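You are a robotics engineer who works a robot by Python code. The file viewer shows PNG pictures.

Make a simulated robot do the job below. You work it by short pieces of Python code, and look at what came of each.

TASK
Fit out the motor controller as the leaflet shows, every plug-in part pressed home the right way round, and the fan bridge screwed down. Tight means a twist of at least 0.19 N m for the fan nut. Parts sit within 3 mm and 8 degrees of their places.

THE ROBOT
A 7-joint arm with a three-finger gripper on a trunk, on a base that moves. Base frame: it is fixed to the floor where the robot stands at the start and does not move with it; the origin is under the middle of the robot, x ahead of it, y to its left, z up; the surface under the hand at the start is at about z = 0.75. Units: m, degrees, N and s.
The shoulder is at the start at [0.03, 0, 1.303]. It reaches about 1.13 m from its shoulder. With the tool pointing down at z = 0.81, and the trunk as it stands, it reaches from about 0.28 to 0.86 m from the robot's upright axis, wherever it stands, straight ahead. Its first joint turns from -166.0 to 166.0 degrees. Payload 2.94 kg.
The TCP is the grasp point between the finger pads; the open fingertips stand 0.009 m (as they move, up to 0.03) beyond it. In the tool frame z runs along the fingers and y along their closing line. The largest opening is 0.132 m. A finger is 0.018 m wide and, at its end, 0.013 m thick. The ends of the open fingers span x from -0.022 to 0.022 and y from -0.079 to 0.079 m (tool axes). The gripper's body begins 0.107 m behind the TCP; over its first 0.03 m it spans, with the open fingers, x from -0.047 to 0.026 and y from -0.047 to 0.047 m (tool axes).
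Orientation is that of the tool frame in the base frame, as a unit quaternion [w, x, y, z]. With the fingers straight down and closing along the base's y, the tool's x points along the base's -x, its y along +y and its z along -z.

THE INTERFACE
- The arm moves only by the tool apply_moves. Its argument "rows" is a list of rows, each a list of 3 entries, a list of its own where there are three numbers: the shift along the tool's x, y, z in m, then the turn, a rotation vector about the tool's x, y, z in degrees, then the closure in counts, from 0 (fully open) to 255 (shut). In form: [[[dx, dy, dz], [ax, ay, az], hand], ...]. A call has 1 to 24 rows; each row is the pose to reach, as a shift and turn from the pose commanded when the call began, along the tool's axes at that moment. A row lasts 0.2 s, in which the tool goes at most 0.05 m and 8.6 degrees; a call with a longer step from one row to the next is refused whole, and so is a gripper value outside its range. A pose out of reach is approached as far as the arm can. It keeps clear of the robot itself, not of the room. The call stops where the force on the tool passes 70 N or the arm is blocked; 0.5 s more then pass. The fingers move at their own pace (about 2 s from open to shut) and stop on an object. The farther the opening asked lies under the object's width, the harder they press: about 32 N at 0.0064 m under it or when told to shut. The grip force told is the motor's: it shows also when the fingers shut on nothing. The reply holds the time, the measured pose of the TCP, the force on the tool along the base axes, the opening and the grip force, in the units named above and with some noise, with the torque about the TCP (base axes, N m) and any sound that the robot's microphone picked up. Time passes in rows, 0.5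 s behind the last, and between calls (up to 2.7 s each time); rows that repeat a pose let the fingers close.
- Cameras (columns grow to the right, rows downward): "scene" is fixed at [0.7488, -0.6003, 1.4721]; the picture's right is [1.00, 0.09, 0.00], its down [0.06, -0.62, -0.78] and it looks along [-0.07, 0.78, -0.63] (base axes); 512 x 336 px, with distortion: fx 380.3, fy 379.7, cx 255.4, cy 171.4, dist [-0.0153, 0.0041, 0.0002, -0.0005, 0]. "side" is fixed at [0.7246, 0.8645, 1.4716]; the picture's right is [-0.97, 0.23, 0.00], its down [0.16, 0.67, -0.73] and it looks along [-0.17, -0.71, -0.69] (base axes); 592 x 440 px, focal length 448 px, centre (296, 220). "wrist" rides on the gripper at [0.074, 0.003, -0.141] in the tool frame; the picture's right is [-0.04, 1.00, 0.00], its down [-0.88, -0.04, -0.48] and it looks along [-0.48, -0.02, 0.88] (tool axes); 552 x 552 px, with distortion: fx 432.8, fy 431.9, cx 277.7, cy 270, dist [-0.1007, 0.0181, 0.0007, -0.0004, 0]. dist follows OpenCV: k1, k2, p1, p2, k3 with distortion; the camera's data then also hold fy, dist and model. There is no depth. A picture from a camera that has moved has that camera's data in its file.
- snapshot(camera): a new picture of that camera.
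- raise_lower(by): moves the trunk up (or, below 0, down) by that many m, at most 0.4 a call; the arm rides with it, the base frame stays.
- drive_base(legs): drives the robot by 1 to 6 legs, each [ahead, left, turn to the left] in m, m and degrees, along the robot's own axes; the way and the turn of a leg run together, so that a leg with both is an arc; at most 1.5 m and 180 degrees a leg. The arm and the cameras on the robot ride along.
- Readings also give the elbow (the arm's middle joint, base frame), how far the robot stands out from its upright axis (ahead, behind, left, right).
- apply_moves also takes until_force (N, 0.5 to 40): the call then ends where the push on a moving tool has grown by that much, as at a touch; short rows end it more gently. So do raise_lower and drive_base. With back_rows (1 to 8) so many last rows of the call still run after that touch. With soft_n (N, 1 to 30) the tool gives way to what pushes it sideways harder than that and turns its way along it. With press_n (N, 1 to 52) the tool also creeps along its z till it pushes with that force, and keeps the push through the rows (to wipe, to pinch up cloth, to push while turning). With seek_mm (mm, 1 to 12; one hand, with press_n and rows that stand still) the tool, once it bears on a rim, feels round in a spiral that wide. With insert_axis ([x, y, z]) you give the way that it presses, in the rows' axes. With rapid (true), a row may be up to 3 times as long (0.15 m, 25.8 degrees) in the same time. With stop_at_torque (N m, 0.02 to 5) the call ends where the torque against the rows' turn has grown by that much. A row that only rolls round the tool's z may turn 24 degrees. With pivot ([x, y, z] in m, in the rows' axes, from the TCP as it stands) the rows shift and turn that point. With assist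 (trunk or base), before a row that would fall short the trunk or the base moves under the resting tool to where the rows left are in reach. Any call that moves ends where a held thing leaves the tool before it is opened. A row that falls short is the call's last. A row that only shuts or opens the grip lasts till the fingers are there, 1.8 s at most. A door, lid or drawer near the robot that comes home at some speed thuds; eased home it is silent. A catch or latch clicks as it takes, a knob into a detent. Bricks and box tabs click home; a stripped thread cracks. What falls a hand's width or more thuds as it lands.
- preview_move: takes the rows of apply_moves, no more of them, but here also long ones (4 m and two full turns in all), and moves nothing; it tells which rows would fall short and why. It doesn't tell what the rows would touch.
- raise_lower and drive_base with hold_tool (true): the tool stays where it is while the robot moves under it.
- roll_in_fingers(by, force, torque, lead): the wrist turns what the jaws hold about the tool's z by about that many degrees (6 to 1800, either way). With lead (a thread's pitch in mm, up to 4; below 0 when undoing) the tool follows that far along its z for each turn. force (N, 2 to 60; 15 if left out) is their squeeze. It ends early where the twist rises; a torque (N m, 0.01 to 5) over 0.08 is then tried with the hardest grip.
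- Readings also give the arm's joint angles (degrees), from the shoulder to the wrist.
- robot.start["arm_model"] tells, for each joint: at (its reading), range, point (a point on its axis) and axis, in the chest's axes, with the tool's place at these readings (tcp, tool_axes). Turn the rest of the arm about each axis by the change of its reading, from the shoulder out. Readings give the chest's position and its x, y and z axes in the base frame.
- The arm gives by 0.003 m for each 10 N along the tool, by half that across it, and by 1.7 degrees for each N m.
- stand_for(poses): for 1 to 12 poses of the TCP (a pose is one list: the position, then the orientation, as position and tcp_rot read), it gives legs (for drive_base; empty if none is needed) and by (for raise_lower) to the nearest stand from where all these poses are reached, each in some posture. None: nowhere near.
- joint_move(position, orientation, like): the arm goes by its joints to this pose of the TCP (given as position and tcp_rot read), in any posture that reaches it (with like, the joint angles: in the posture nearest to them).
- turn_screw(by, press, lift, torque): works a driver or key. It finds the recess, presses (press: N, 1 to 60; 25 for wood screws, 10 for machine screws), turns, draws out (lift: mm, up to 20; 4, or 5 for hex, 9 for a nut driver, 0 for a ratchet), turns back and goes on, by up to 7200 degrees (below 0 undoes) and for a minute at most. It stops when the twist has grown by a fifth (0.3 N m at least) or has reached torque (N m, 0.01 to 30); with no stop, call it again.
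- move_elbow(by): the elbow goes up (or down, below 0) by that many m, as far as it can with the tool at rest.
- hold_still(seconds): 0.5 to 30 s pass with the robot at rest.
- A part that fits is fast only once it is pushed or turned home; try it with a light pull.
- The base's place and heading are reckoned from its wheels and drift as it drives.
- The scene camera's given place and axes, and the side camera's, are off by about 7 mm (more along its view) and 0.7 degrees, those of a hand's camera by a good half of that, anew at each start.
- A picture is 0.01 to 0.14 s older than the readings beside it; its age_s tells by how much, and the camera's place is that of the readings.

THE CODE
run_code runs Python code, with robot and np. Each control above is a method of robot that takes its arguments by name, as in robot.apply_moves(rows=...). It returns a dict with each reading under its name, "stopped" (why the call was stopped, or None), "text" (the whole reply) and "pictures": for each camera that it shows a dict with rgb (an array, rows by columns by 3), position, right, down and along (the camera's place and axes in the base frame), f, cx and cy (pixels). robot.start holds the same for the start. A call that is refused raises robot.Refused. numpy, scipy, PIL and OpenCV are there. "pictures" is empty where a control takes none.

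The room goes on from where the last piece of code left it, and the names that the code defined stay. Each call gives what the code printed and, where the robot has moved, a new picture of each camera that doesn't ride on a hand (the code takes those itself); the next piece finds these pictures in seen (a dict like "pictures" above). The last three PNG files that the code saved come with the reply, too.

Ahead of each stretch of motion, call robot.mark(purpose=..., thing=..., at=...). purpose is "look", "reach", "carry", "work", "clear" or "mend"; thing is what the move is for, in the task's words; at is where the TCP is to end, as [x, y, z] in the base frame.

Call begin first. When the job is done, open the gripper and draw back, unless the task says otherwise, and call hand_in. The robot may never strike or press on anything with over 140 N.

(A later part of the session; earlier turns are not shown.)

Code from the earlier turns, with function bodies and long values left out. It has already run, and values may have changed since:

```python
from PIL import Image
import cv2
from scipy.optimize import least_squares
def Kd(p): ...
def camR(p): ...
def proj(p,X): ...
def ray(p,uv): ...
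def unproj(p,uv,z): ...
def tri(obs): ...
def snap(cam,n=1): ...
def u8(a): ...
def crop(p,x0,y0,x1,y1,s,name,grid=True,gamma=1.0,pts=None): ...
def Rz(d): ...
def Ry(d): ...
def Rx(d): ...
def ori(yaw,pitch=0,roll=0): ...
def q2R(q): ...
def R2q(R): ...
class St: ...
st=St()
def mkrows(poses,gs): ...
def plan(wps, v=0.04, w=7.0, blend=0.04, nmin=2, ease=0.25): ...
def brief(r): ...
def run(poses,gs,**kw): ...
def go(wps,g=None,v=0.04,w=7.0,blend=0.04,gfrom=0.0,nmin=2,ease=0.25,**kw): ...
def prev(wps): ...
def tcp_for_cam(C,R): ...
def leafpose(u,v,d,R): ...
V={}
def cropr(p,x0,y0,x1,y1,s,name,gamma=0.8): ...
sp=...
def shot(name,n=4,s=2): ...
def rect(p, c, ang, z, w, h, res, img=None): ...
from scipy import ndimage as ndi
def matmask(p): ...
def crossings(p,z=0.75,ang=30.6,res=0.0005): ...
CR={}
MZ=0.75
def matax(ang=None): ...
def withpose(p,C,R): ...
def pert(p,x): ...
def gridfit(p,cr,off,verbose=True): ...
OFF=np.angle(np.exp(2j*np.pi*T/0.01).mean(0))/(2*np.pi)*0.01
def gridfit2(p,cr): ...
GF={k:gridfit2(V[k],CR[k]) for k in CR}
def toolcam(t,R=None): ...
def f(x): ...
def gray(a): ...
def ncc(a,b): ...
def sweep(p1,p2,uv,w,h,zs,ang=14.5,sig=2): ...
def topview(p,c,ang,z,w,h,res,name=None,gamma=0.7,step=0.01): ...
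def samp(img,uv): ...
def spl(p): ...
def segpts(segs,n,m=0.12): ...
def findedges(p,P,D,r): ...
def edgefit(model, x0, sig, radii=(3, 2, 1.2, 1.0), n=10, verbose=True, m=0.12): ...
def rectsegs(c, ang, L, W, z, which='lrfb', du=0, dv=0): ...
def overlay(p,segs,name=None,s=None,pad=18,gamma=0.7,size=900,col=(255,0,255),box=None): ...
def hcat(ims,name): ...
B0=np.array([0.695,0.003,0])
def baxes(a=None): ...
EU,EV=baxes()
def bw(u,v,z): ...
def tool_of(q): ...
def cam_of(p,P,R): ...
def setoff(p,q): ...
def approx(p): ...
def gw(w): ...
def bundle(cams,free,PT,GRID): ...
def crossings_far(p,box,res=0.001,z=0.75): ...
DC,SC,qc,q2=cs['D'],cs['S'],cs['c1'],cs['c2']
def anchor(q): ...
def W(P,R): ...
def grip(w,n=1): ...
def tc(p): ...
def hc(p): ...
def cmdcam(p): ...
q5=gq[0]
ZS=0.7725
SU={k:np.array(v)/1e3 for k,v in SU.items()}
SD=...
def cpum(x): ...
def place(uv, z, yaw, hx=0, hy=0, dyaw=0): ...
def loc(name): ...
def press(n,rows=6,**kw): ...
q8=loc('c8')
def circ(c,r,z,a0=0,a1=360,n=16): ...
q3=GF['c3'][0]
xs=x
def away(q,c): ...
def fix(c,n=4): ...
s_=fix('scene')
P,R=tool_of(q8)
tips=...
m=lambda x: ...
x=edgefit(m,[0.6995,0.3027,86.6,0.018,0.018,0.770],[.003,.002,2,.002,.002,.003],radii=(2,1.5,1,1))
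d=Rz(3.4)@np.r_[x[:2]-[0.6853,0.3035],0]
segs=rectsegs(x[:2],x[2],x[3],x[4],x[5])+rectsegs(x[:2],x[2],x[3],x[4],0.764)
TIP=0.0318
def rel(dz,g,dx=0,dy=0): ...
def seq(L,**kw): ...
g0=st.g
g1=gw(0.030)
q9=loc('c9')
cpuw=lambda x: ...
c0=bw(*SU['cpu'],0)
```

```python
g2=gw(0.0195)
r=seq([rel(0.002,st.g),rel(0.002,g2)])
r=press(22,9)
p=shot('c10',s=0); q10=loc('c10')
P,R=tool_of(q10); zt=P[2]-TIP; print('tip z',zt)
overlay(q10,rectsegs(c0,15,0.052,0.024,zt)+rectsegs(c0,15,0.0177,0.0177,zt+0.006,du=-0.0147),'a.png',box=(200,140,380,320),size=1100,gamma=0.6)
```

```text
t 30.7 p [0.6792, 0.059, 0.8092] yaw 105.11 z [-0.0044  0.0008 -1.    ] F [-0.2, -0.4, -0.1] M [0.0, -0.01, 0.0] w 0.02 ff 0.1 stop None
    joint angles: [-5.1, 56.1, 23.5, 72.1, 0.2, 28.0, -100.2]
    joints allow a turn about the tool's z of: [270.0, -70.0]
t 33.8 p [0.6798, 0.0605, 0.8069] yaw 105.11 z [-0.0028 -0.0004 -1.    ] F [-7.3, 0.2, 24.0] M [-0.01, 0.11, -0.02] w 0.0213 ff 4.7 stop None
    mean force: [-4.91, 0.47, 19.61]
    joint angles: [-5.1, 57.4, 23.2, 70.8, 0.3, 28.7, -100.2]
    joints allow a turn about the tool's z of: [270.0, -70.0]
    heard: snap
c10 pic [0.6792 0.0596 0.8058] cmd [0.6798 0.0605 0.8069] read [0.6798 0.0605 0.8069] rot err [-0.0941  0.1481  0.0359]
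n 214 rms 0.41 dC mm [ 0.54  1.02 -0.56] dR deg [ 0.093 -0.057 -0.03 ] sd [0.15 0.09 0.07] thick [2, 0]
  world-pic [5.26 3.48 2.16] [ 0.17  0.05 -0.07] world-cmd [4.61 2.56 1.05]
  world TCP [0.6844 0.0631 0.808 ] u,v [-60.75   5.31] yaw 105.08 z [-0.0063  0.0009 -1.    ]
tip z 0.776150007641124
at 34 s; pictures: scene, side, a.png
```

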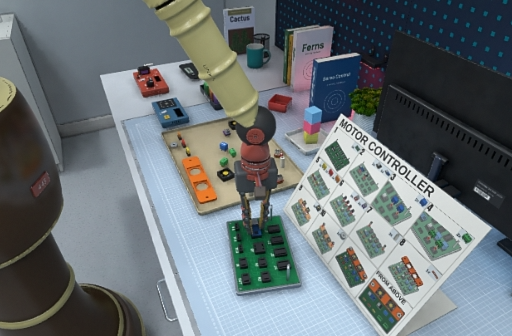

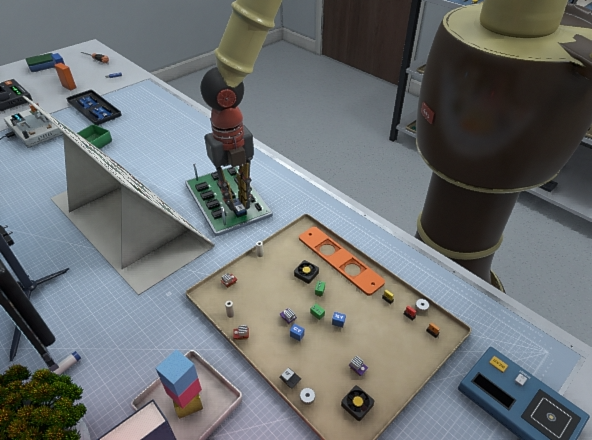

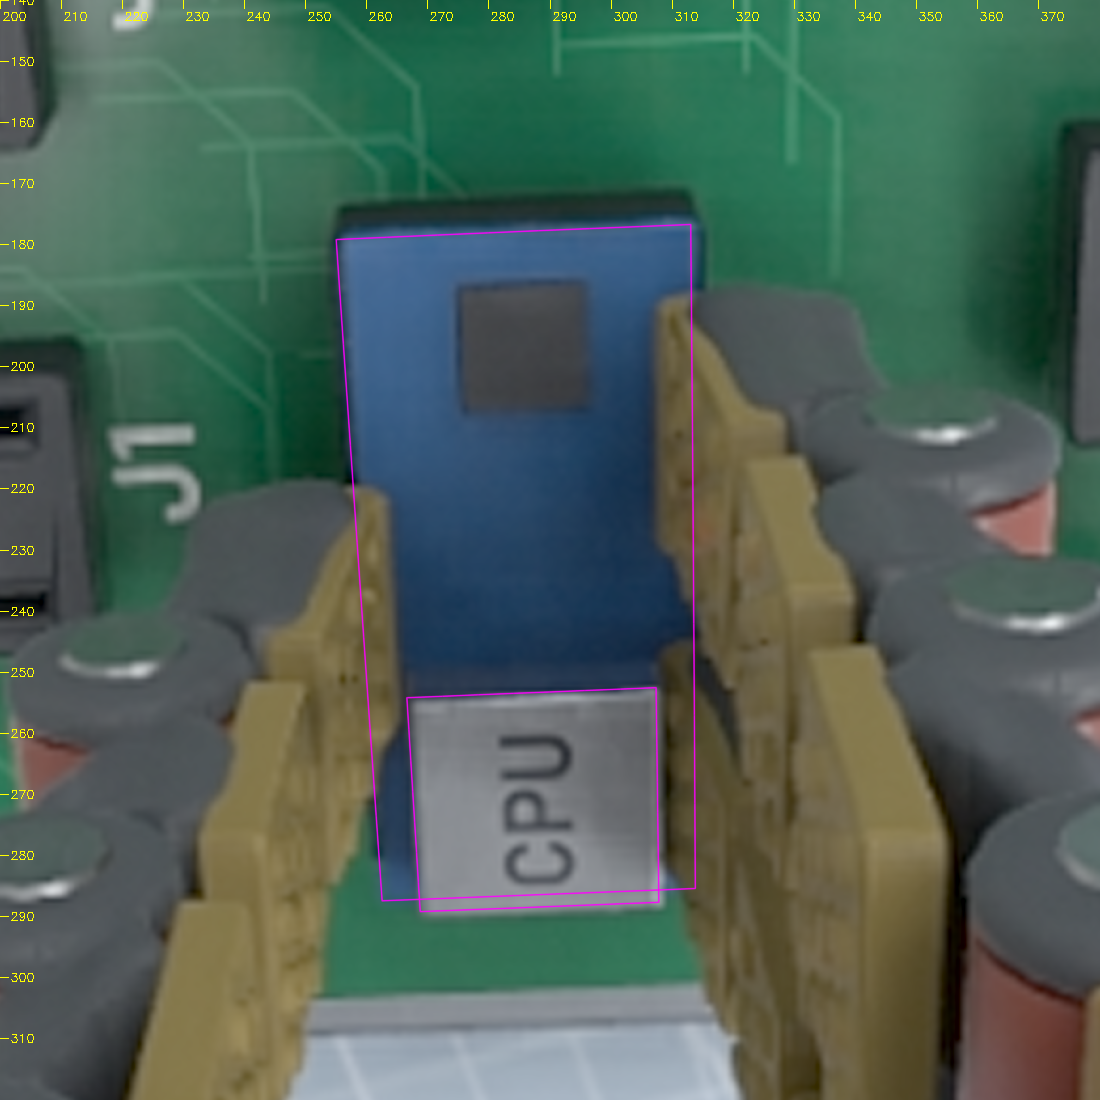

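```python
g3=gw(0.0135)
r=seq([rel(0.004,st.g),rel(0.008,st.g),rel(0.009,st.g),rel(0.009,g3),rel(0.0108,g3),rel(0.0108,g3),rel(0.0108,g3)])
p=shot('c11',s=0); q11=loc('c11')
overlay(q11,rectsegs(c0,15,0.052,0.024,0.776)+rectsegs(c0,15,0.0177,0.0177,0.782,du=-0.0147),'a.png',box=(200,140,380,320),size=900,gamma=0.6)
```

```text
t 36.5 p [0.6797, 0.0592, 0.8048] yaw 105.11 z [-0.0004  0.0028 -1.    ] F [0.3, 2.0, -3.4] M [0.04, -0.04, 0.01] w 0.0181 ff 18.4 stop None
    mean force: [0.16, 1.33, -2.51]
    joint angles: [-5.1, 56.4, 23.7, 71.9, 0.2, 27.7, -100.2]
    joints allow a turn about the tool's z of: [270.0, -70.0]
c11 pic [0.6791 0.0601 0.8069] cmd [0.6798 0.0605 0.8177] read [0.6797 0.0592 0.8048] rot err [ 0.0092 -0.0902  0.0521]
n 215 rms 0.40 dC mm [-1.15 -0.61 -0.11] dR deg [-0.169 -0.018 -0.013] sd [0.15 0.09 0.07] thick [2, 0]
  world-pic [4.16 2.45 1.82] [-0.    0.04 -0.08] world-cmd [ 3.48  2.07 -9.02]
  world TCP [0.6833 0.0626 0.8087] u,v [-60.58   4.1 ] yaw 105.08 z [-0.0018 -0.0002 -1.    ]
at 37 s; pictures: scene, side, a.png
```

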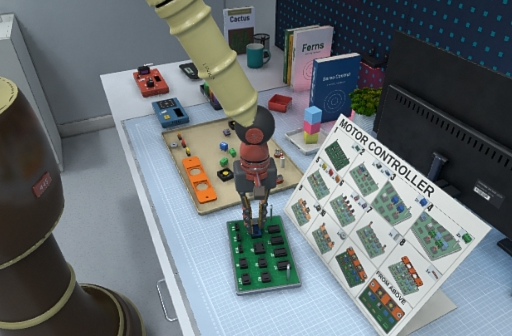

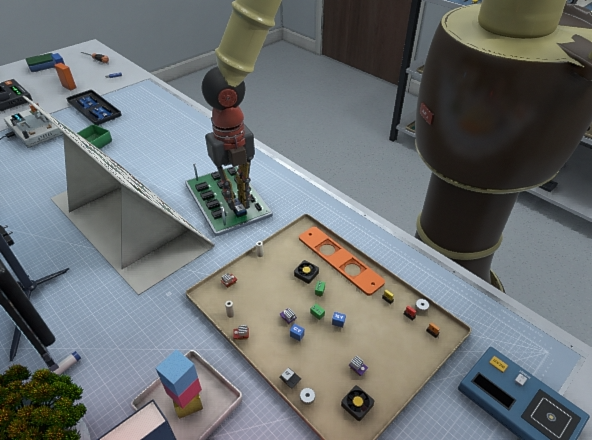

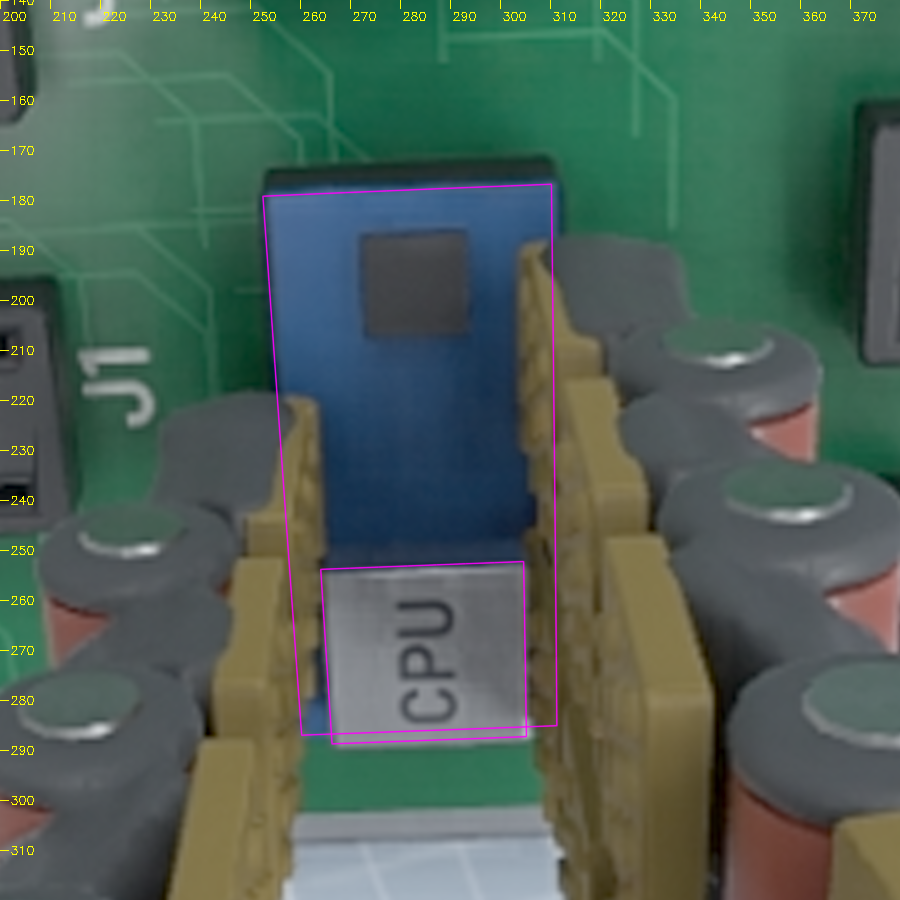

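```python
def anchor(q,Fz=0.0):
    P,R=tool_of(q); st.p=P-np.array([0,0,0.00039*Fz]); st.R=R; st.oP=np.zeros(3); st.oR=np.eye(3)
anchor(q11,-2.8)
PARTS={}
def show(items,name,z=None):
    ims=[topview(DC,c,0,zz,0.06,0.06,0.00015,gamma=0.7) for c,zz in items]
    rows=[np.hstack(ims[i:i+4]+[np.zeros_like(ims[0])]*(4-len(ims[i:i+4]))) for i in range(0,len(ims),4)]
    Image.fromarray(np.vstack(rows)).save(name)
ZT={'rf':0.7645,'k_a':0.778,'k_b':0.778,'t_a':0.776,'t_b':0.776,'fy':0.775,'fr':0.775,'fo':0.775,'red_a':0.7645,'red_b':0.7645,'pur_a':0.7645,'pur_b':0.7645}
sp.update({'k_a':(338.3,316.3),'k_b':(296.8,328.6),'t_a':(319.3,285.7),'t_b':(317,309.3),'fy':(388.7,292.8),'fr':(410.8,308.7),'fo':(434,326),'red_a':(228.6,279.6),'red_b':(240.5,332.8),'pur_a':(287.7,315.3),'pur_b':(358,366),'rf':(289.7,377.3)})
for k in ZT: PARTS[k]=unproj(DC,sp[k],ZT[k])[0]; print(k,PARTS[k])
show([(PARTS[k],ZT[k]) for k in ZT],'a.png')
print(tri([(DC,(338.3,316.3)),(SC,(223.3,143.6))]),tri([(DC,(296.8,328.6)),(SC,(248.4,143.3))]))
print(tri([(DC,(319.3,285.7)),(SC,(223.5,159.6))]),tri([(DC,(317,309.3)),(SC,(232,150.2))]))
print(tri([(DC,(388.7,292.8)),(SC,(187.2,148.2))]),tri([(DC,(434,326)),(SC,(178.5,132))]))
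```

```text
rf [0.6581 0.5051 0.7645]
k_a [0.5455 0.4163 0.778 ]
k_b [0.6262 0.4239 0.778 ]
t_a [0.5598 0.3378 0.776 ]
t_b [0.5792 0.3907 0.776 ]
fy [0.4333 0.3855 0.775 ]
fr [0.407  0.4302 0.775 ]
fo [0.3818 0.4753 0.775 ]
red_a [0.7315 0.2707 0.7645]
red_b [0.7262 0.3999 0.7645]
pur_a [0.634  0.383  0.7645]
pur_b [0.5395 0.5125 0.7645]
(array([0.5462, 0.4179, 0.7805]), [array([-0.,  0.]), array([-0., -0.])]) (array([0.627 , 0.426 , 0.7812]), [array([-0.2,  0.1]), array([-0.1, -0. ])])
(array([0.5597, 0.3376, 0.7758]), [array([ 0., -0.]), array([0., 0.])]) (array([0.5788, 0.3903, 0.7756]), [array([ 0.1, -0. ]), array([0.1, 0. ])])
(array([0.4339, 0.3866, 0.7767]), [array([ 0.1, -0. ]), array([0., 0.])]) (array([0.3825, 0.4768, 0.7779]), [array([ 0.3, -0.2]), array([0.2, 0.1])])
at 37 s; pictures: a.png
```

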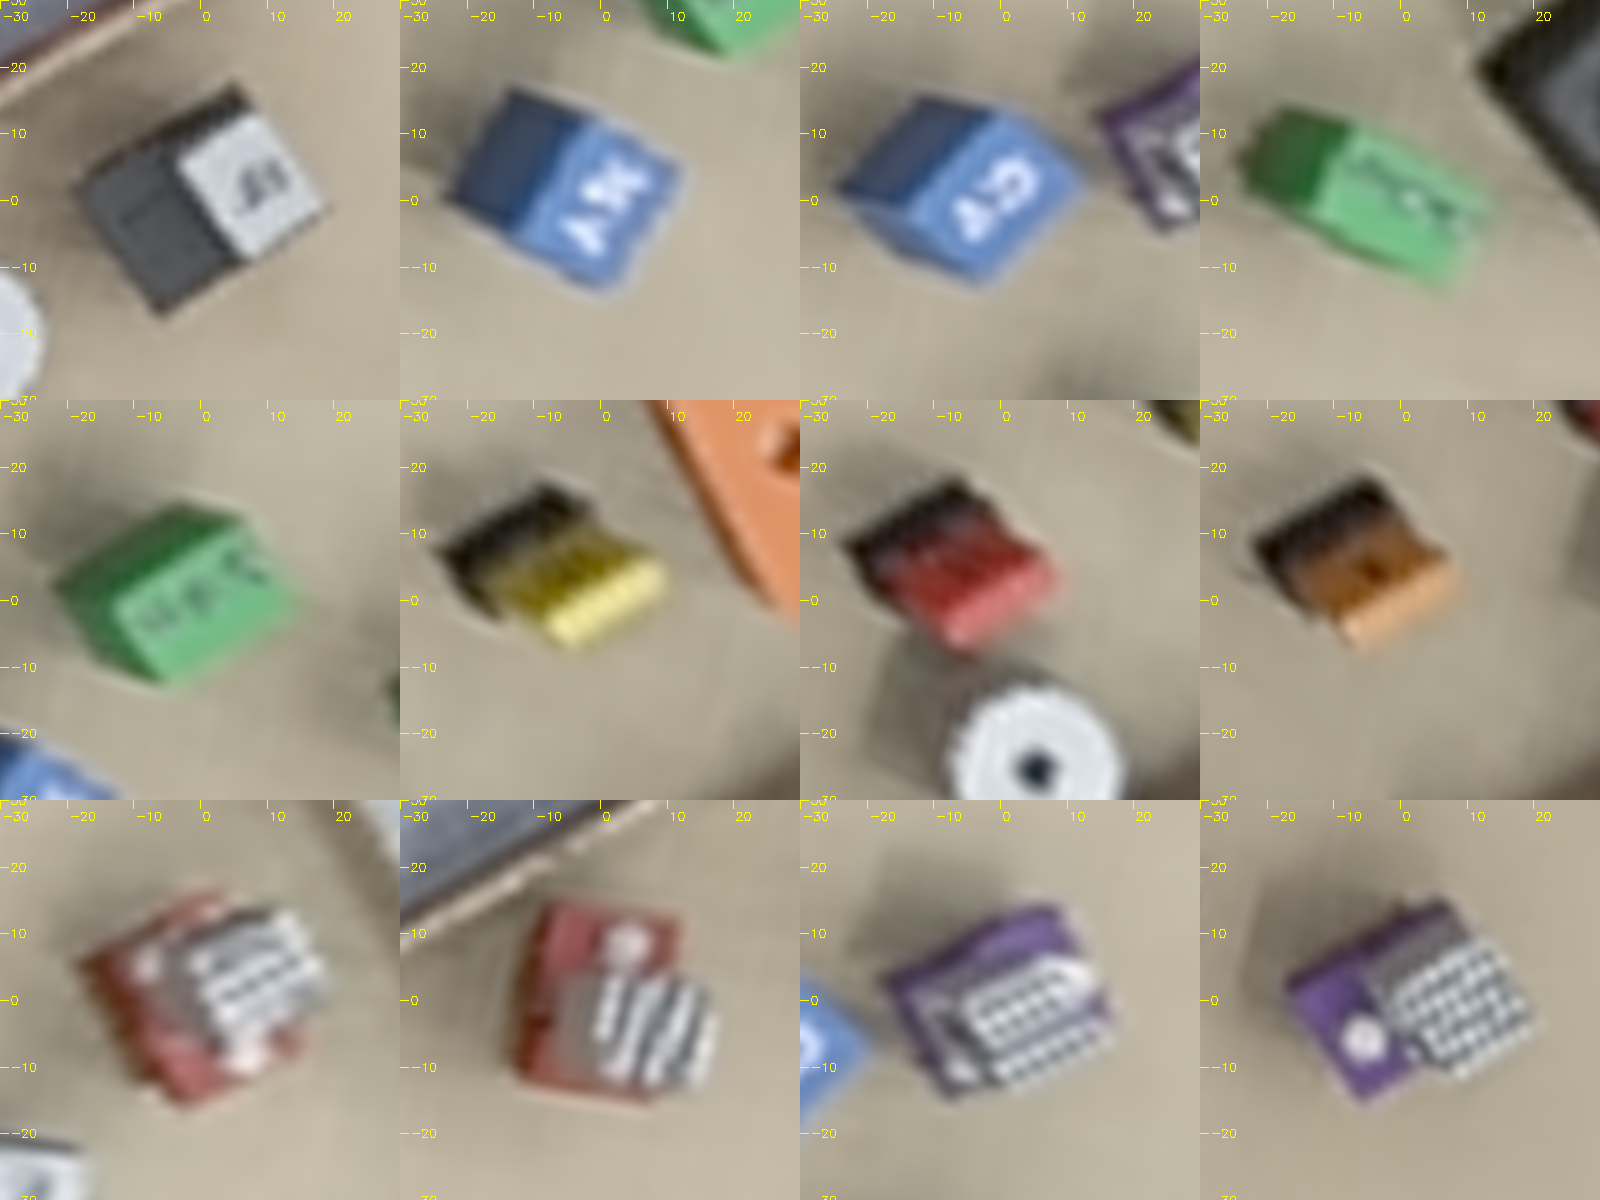

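```python
print('rim',tri([(DC,(305.7,214.8)),(SC,(199.8,212.8))]),tri([(DC,(470,329)),(SC,(161.5,132.5))]))
def dirv(a): return np.array([np.cos(np.radians(a)),np.sin(np.radians(a)),0])
def xyz(P,z): return np.array([P[0],P[1],z])
def L(P): return [round(float(t),4) for t in P]
def leave(w,wps,thing,nextthing,wnext=None,lift=0.03):
    robot.mark(purpose='clear',thing=thing,at=L(st.p+[0,0,lift]))
    run([(st.p.copy(),st.R.copy())],[gw(w)])
    robot.mark(purpose='reach',thing=nextthing,at=L(wps[-1][0]))
    return go([(st.p+[0,0,lift],st.R.copy())]+wps,g=gw(wnext or w),gfrom=0.3,blend=0.025)
sh=PARTS['rf']+dirv(-57)*0.0065
r=leave(0.026,[(np.array([0.678,0.10,0.875]),ori(107)),(xyz(sh,0.865)+[0,-0.03,0],ori(122)),(xyz(sh,0.818),ori(123))],'CPU module','RF module',lift=0.045)
def loc(name,init=None):
    p=V[name]; q=cam_of(p,st.p,st.R) if init is None else init
    CR[name]=crossings(q); gq=gridfit(q,CR[name],OFF); GF[name]=gq[:3]; q=gq[0]
    P,R=tool_of(q); st.dP=P-p['pt']; st.dR=R@p['Rt'].T
    print('  world TCP',P,'-cmd',np.round((P-st.p)*1e3,1),'u,v',np.round([(P-B0)@EU*1e3,(P-B0)@EV*1e3],2),'yaw %.2f'%np.degrees(np.arctan2(-R[1,0],-R[0,0])),'z',R[:,2]); return q
p=shot('r1'); q=loc('r1')
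```

```text
rim (array([0.5308, 0.1159, 0.761 ]), [array([-0.2,  0.1]), array([-0.2, -0. ])]) (array([0.3155, 0.4907, 0.7639]), [array([-0.3,  0.2]), array([-0.2, -0.1])])
t 37.7 p [0.6785, 0.0587, 0.808] yaw 105.11 z [ 0. -0. -1.] F [-0.8, 0.1, 0.0] M [0.0, -0.02, 0.01] w 0.0261 ff 0.0 stop None
    mean force: [0.24, 0.49, -0.92]
    joint angles: [-5.1, 56.3, 23.6, 71.9, 0.1, 27.9, -100.1]
    joints allow a turn about the tool's z of: [270.0, -70.0]
t 42.4 p [0.658, 0.4959, 0.8176] yaw 123.03 z [-0.0035  0.0019 -1.    ] F [0.4, 0.4, 0.2] M [-0.01, 0.02, -0.02] w 0.0261 ff 0.0 stop None
    joint angles: [-38.2, 78.3, 9.0, 41.3, 0.2, 51.0, -85.0]
    joints allow a turn about the tool's z of: [250.0, -80.0]
r1 pic [0.6587 0.4962 0.8178] cmd [0.6617 0.4997 0.818 ] read [0.658  0.4959 0.8176] rot err [-0.0071  0.1369 -0.0018]
n 26 rms 0.58 dC mm [ 0.43 -0.29 -0.27] dR deg [ 0.317 -0.938  0.057] sd [2.92 3.72 2.09] thick [2, 1]
  world TCP [0.6644 0.5001 0.8174] -cmd [ 2.7  0.5 -0.6] u,v [-488.12   99.09] yaw 123.06 z [ 0.0164  0.0055 -0.9999]
at 42 s; pictures: scene, side, w.png
```

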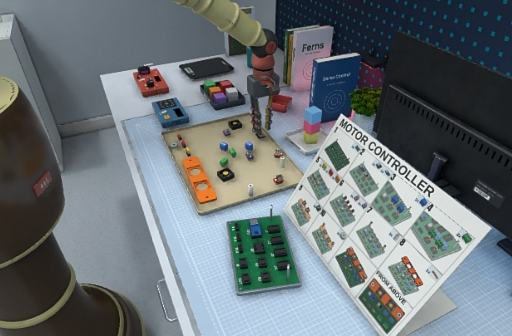

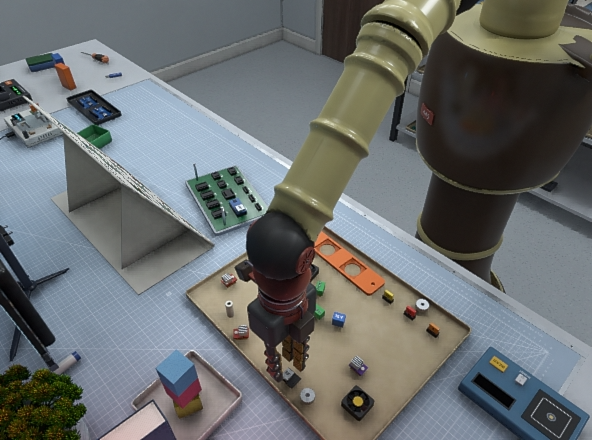

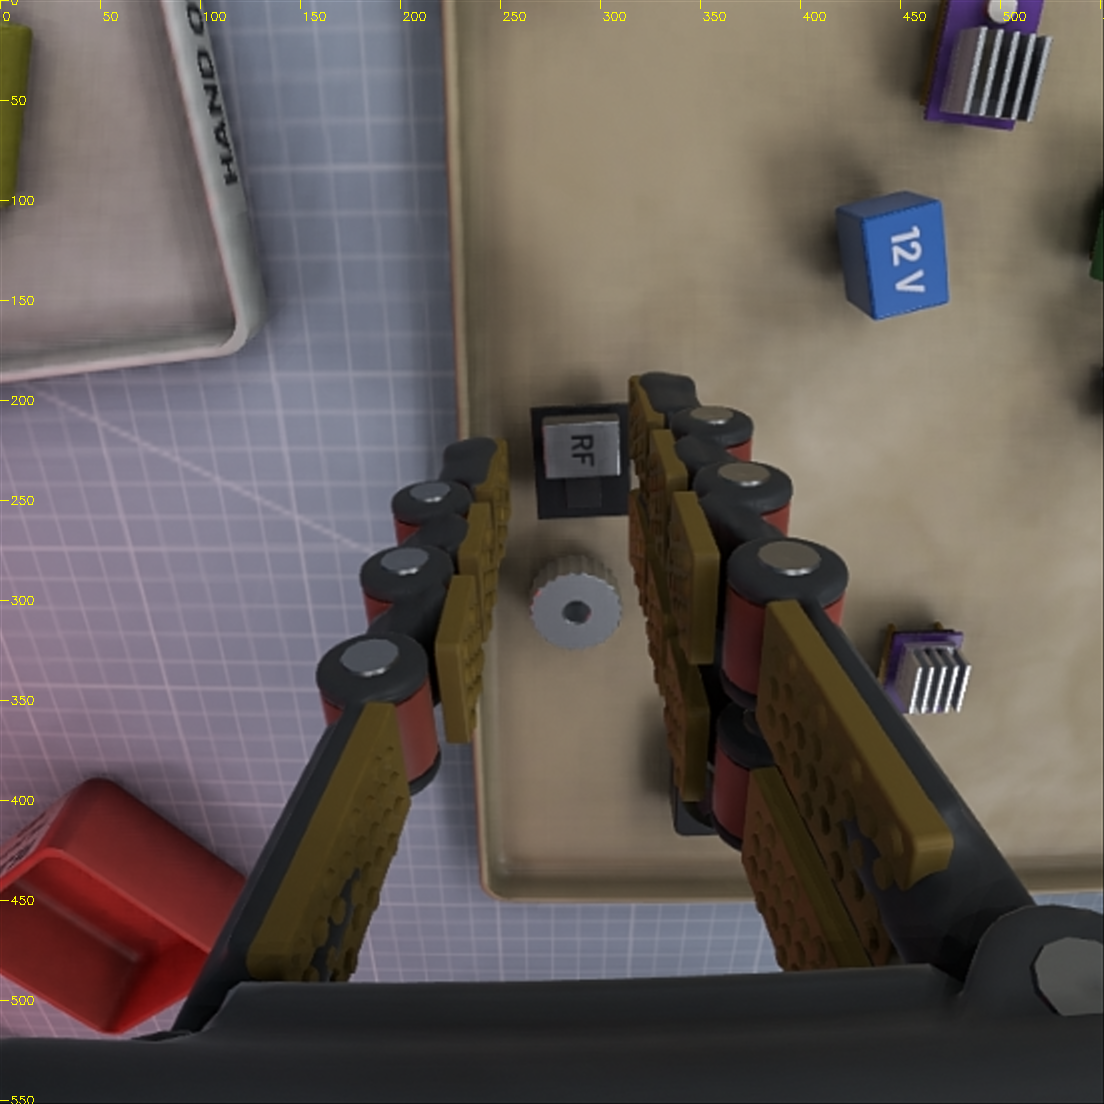

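```python
def matmask(p):
    a=p['rgb'].astype(np.float32); a=cv2.GaussianBlur(a,(0,0),1.0)
    r,g,b=a[...,0],a[...,1],a[...,2]
    m=(b>r*0.92)&(b<r*1.6)&(b>g*1.08)&(b<g*1.5)&(b>100)&(r>75)
    m=ndi.binary_closing(m,iterations=1); m=ndi.binary_opening(m,iterations=3)
    return m
def gridfit(p,cr,off,verbose=True):
    uv,sx,sy=cr; eu,ev=matax()
    if len(uv)<15: print('  no grid'); return p,np.zeros((0,3)),np.zeros((0,2)),None
    X=unproj(p,uv,MZ); keep=(X@ev>0.455)&(np.linalg.norm(X-p['position'],axis=1)<0.65); uv=uv[keep]; sx=sx[keep]; sy=sy[keep]; X=X[keep]
    T=np.c_[X@eu,X@ev]; wt=1/np.linalg.norm(X-p['position'],axis=1)**4
    ph=np.angle((np.exp(2j*np.pi*(T-off)/0.01)*wt[:,None]).sum(0))/(2*np.pi)*0.01
    x=np.r_[-(ph[0]*eu+ph[1]*ev),0,0,0]
    for tol in (0.003,0.002,0.0015,0.001,0.001):
        q=pert(p,x); X=unproj(q,uv,MZ); T2=np.c_[X@eu,X@ev]; I=np.round((T2-off)/0.01); G=(I[:,:1]*0.01+off[0])*eu+(I[:,1:]*0.01+off[1])*ev+[0,0,MZ]
        ok=(np.linalg.norm(G-X,axis=1)<tol)
        f=lambda x: np.r_[(proj(pert(p,x),G[ok])-uv[ok]).ravel(),x[:3]/0.01,x[3:]/0.015]
        s=least_squares(f,x,loss='soft_l1',f_scale=0.3,x_scale=0.001); x=s.x
    e=proj(pert(p,x),G[ok])-uv[ok]
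    cov=np.linalg.inv(s.jac.T@s.jac)*np.mean(e**2)
    phs=[int(np.argmax([np.mean(ss[ok][I[ok,a]%5==j]) if (I[ok,a]%5==j).any() else 0 for j in range(5)])) for a,ss in ((0,sx),(1,sy))]
    if verbose: print('  n',ok.sum(),'rms %.2f'%np.sqrt(np.mean(e**2)),'dC mm',np.round(x[:3]*1e3,2),'dR deg',np.round(np.degrees(x[3:]),3),'sd',np.round(np.sqrt(np.diag(cov))[:3]*1e3,2),'thick',phs)
    return pert(p,x),G[ok],uv[ok],phs
q=loc('r1'); qr1=q
# ang = direction of v; u = ang-90. RF: u toward 123 deg
x=edgefit(lambda x:[(q,rectsegs(x[:2],x[2],x[3],x[4],x[5],'rf')+rectsegs(x[:2],x[2],x[3],x[4],x[5]-0.003,'l'))],[0.6581,0.5051,213,0.030,0.023,0.765],[.003,.003,3,.002,.00001,.00001],radii=(4,2,1,1)); print(x); xr=x
xs=edgefit(lambda x:[(qq,rectsegs(x[:2],x[2],x[3],x[4],x[5])) for qq in (q,DC)],[*sh[:2],213,0.014,0.018,0.771],[.003,.003,3,.002,.002,.003],radii=(3,2,1,1)); print(xs)
segs=rectsegs(xr[:2],*xr[2:])+rectsegs(xs[:2],*xs[2:])
def boxsegs(x,z0): 
    T=rectsegs(x[:2],*x[2:6]); B=rectsegs(x[:2],x[2],x[3],x[4],z0); return T+B+[(T[0][i],B[0][i]) for i in (0,1)]+[(T[1][i],B[1][i]) for i in (0,1)]
xk=edgefit(lambda x:[(qq,rectsegs(x[:2],x[2],x[3],x[4],x[5])) for qq in (q,qc,DC)],[0.627,0.426,228,0.022,0.017,0.781],[.003,.003,5,.002,.002,.003],radii=(3,2,1,1)); print(xk)
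hcat([overlay(q,segs,size=700,pad=10,gamma=0.5),overlay(DC,segs,size=700,pad=5,gamma=0.5)],'a.png')
hcat([overlay(qq,boxsegs(xk,0.7615),size=500,pad=8) for qq in (q,qc,DC)],'b.png')
```

```text
n 241 rms 0.33 dC mm [4.45 0.86 1.54] dR deg [-0.021  0.2    0.01 ] sd [0.11 0.16 0.21] thick [2, 0]
  world TCP [0.6656 0.5005 0.8197] -cmd [3.9 0.8 1.7] u,v [-488.14  100.36] yaw 123.01 z [-0.0035 -0.0004 -1.    ]
  edges 30 of 30 med 0.10 out 2
[  0.6582   0.5061 213.661    0.0291   0.023    0.765 ]
  edges 80 of 80 med 0.14 out 0
[  0.6613   0.5009 213.9477   0.014    0.0181   0.7704]
  edges 120 of 120 med 0.12 out 4
[  0.6272   0.4265 225.9658   0.0213   0.0165   0.7808]
at 42 s; pictures: a.png, b.png
```

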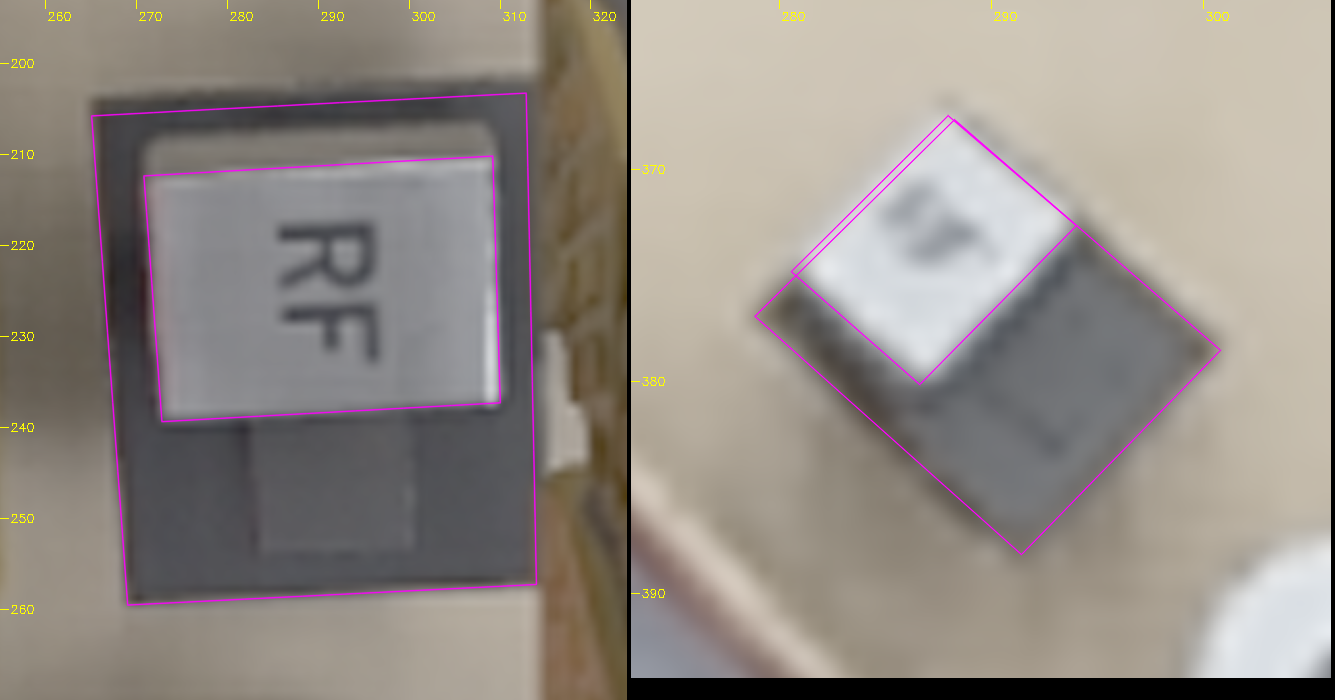

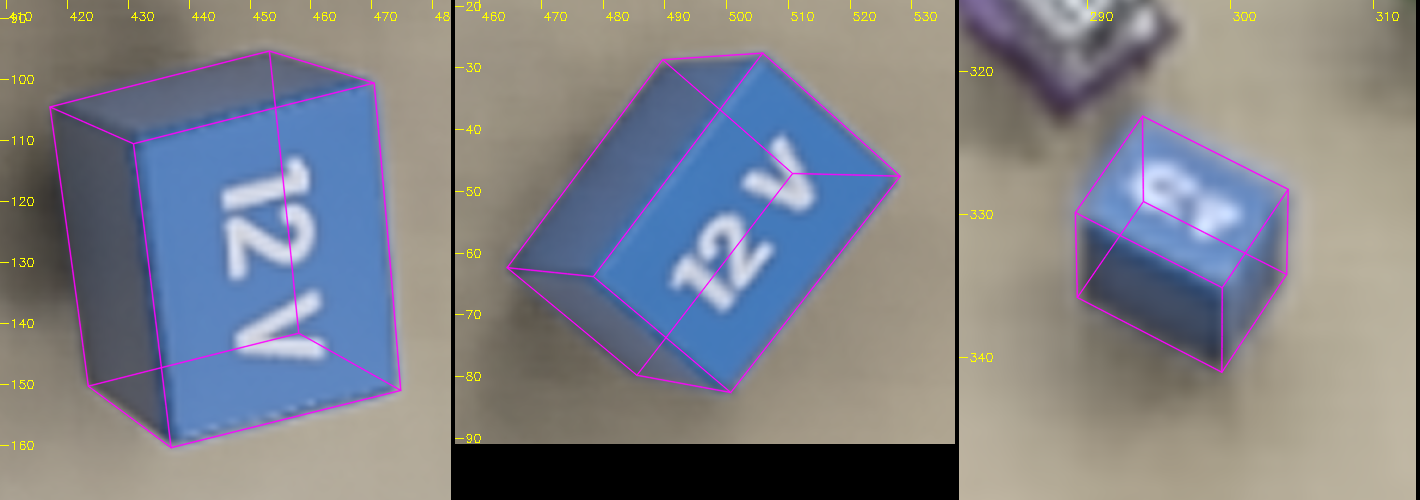

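```python
anchor(qr1)
tg=np.array([0.6613,0.5009,0.7660+TIP])
r=go([(tg+[0,0,0.008],ori(123.8)),(tg,ori(123.8))],v=0.008,blend=0.003,until_force=8)
p=shot('r2',s=0); qr2=loc('r2')
def hand_fit_rf(p,z0):
    q=hc(p)
    x=edgefit(lambda x:[(q,rectsegs(x[:2],x[2],0.014,0.0181,x[3]))],[0,0,90,z0],[.002,.002,2,.00001],radii=(3,2,1,1)); print('in hand',x)
    return x,overlay(q,rectsegs(x[:2],x[2],0.014,0.0181,x[3])+rectsegs(x[:2],x[2],0.0295,0.024,x[3]-0.0054,du=0.006),box=(230,190,340,300),size=750,gamma=0.55)
zin=0.7704-tool_of(qr2)[0][2]
x,o1=hand_fit_rf(p,zin)
if abs(tool_of(qr2)[0][2]-tg[2])<0.0008 and not r['stopped']:
    r=grip(0.010); p=shot('r3',s=0); x,o2=hand_fit_rf(p,zin); hcat([o1,o2],'a.png')
```

```text
t 43.9 p [0.6535, 0.4972, 0.7951] yaw 123.44 z [ 0.0045 -0.0001 -1.    ] F [-0.2, -0.2, 0.9] M [0.04, 0.03, 0.03] w 0.0261 ff 0.0 stop None
    joint angles: [-38.6, 80.2, 9.3, 40.2, -0.2, 49.6, -84.8]
    joints allow a turn about the tool's z of: [250.0, -80.0]
r2 pic [0.6543 0.4972 0.7952] cmd [0.6613 0.5009 0.7978] read [0.6535 0.4972 0.7951] rot err [-0.085  -0.2903 -0.2542]
  n 171 rms 0.38 dC mm [-1.07  0.3   0.02] dR deg [-0.116 -0.171 -0.308] sd [0.17 0.19 0.29] thick [2, 0]
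  world TCP [0.661  0.5011 0.7976] -cmd [-0.3  0.2 -0.2] u,v [-489.95   96.08] yaw 123.49 z [ 0.003 -0.002 -1.   ]
  edges 40 of 40 med 0.13 out 0
in hand [-0.0001 -0.     89.971  -0.0272]
t 44.9 p [0.654, 0.4967, 0.7955] yaw 123.44 z [ 0.0037  0.0026 -1.    ] F [0.4, 0.2, -0.8] M [0.0, -0.03, 0.0] w 0.0184 ff 22.5 stop None
    mean force: [-0.24, -0.02, -0.32]
    joint angles: [-38.5, 80.2, 9.2, 40.2, 0.0, 49.7, -85.1]
    joints allow a turn about the tool's z of: [250.0, -80.0]
r3 pic [0.6543 0.4972 0.7964] cmd [0.6613 0.5009 0.7978] read [0.654  0.4967 0.7955] rot err [ 0.1106 -0.1385 -0.3459]
  edges 40 of 40 med 0.11 out 0
in hand [ 0.0001  0.0001 90.121  -0.0272]
at 45 s; pictures: scene, side, a.png
```

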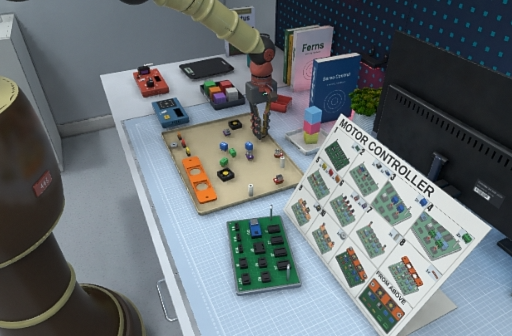

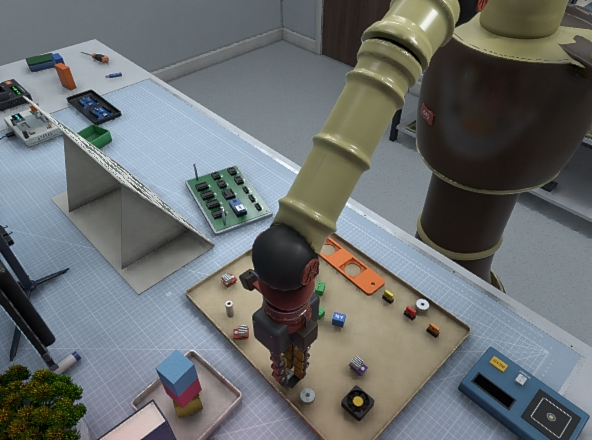

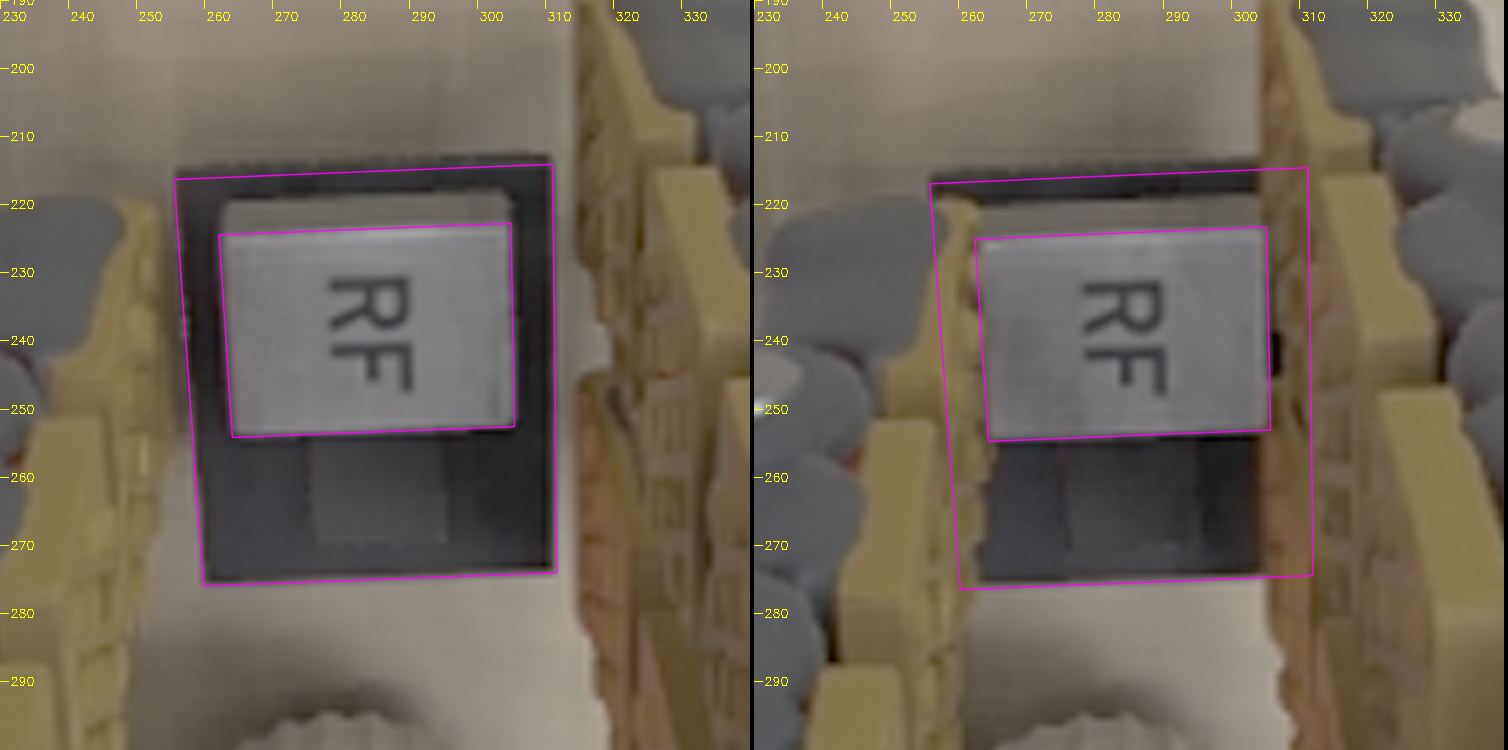

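```python
def travel(wps,g=None,gfrom=0.3,blend=0.025):
    # one flowing call: use the plain limits if they fit into 24 rows, else allow a brisker turn of the wrist
    for v,w,rapid in ((0.04,7.0,False),(0.046,8.3,False),(0.046,10,True),(0.046,12,True),(0.048,14,True),(0.05,17,True),(0.055,20,True)):
        ps=plan(wps,v,w,blend,2,0.18)
        if len(ps)<=24: break
    n=len(ps); gs=[st.g if (g is None or i/n<gfrom) else g for i in range(n)]
    return run(ps,gs,**({'rapid':True} if rapid else {}))
def leave(w,wps,thing,nextthing,wnext=None,lift=0.045):
    robot.mark(purpose='clear',thing=thing,at=L(st.p+[0,0,lift]))
    run([(st.p.copy(),st.R.copy())],[gw(w)])
    robot.mark(purpose='reach',thing=nextthing,at=L(wps[-1][0]))
    return travel([(st.p+[0,0,lift],st.R.copy())]+wps,g=gw(wnext or w))
st.p=st.p-np.array([0.0039,0.0008,0.0017])
a=place(SU['rf'],0.8245,-75,0.006)
robot.mark(purpose='carry',thing='RF module',at=L(a[0]-[0,0,0.016]))
r=travel([(st.p+[0,0,0.04],st.R),(np.array([0.655,0.44,0.875]),ori(100)),(np.array([0.66,0.25,0.88]),ori(20)),(np.array([0.68,0.06,0.875]),ori(-62)),(a[0]+[0,0,0.025],a[1]),a])
p=shot('r4'); qr4=loc('r4'); x,o=hand_fit_rf(p,zin)
def socksegs(keys): return sum([rectsegs(bw(*SU[k],0),15,*SD[k],ZS) for k in keys],[])
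overlay(qr4,socksegs(SU.keys()),'a.png',box=(100,0,470,400),size=1200,gamma=0.6)
```

```text
t 50.5 p [0.6929, 0.0086, 0.8214] yaw -75.21 z [ 0.0028  0.0004 -1.    ] F [1.0, 0.1, -0.3] M [-0.01, 0.0, 0.01] w 0.0184 ff 22.4 stop None
    joint angles: [-0.6, 54.5, 25.9, 69.0, 0.0, 30.2, 75.8]
    joints allow a turn about the tool's z of: [90.0, -240.0]
r4 pic [0.6929 0.0076 0.8219] cmd [0.6973 0.0107 0.8245] read [0.6929 0.0086 0.8214] rot err [-0.0213 -0.1782 -0.3048]
  n 362 rms 0.35 dC mm [-1.21  0.95 -0.37] dR deg [-0.012 -0.186 -0.213] sd [0.12 0.07 0.06] thick [2, 0]
  world TCP [0.6963 0.0116 0.8242] -cmd [-1.   0.9 -0.3] u,v [-7.94  3.44] yaw -75.21 z [ 0.0033 -0.0002 -1.    ]
  edges 40 of 40 med 0.26 out 2
in hand [ 0.0001  0.0001 89.9833 -0.0272]
at 51 s; pictures: scene, side, w.png, a.png
```

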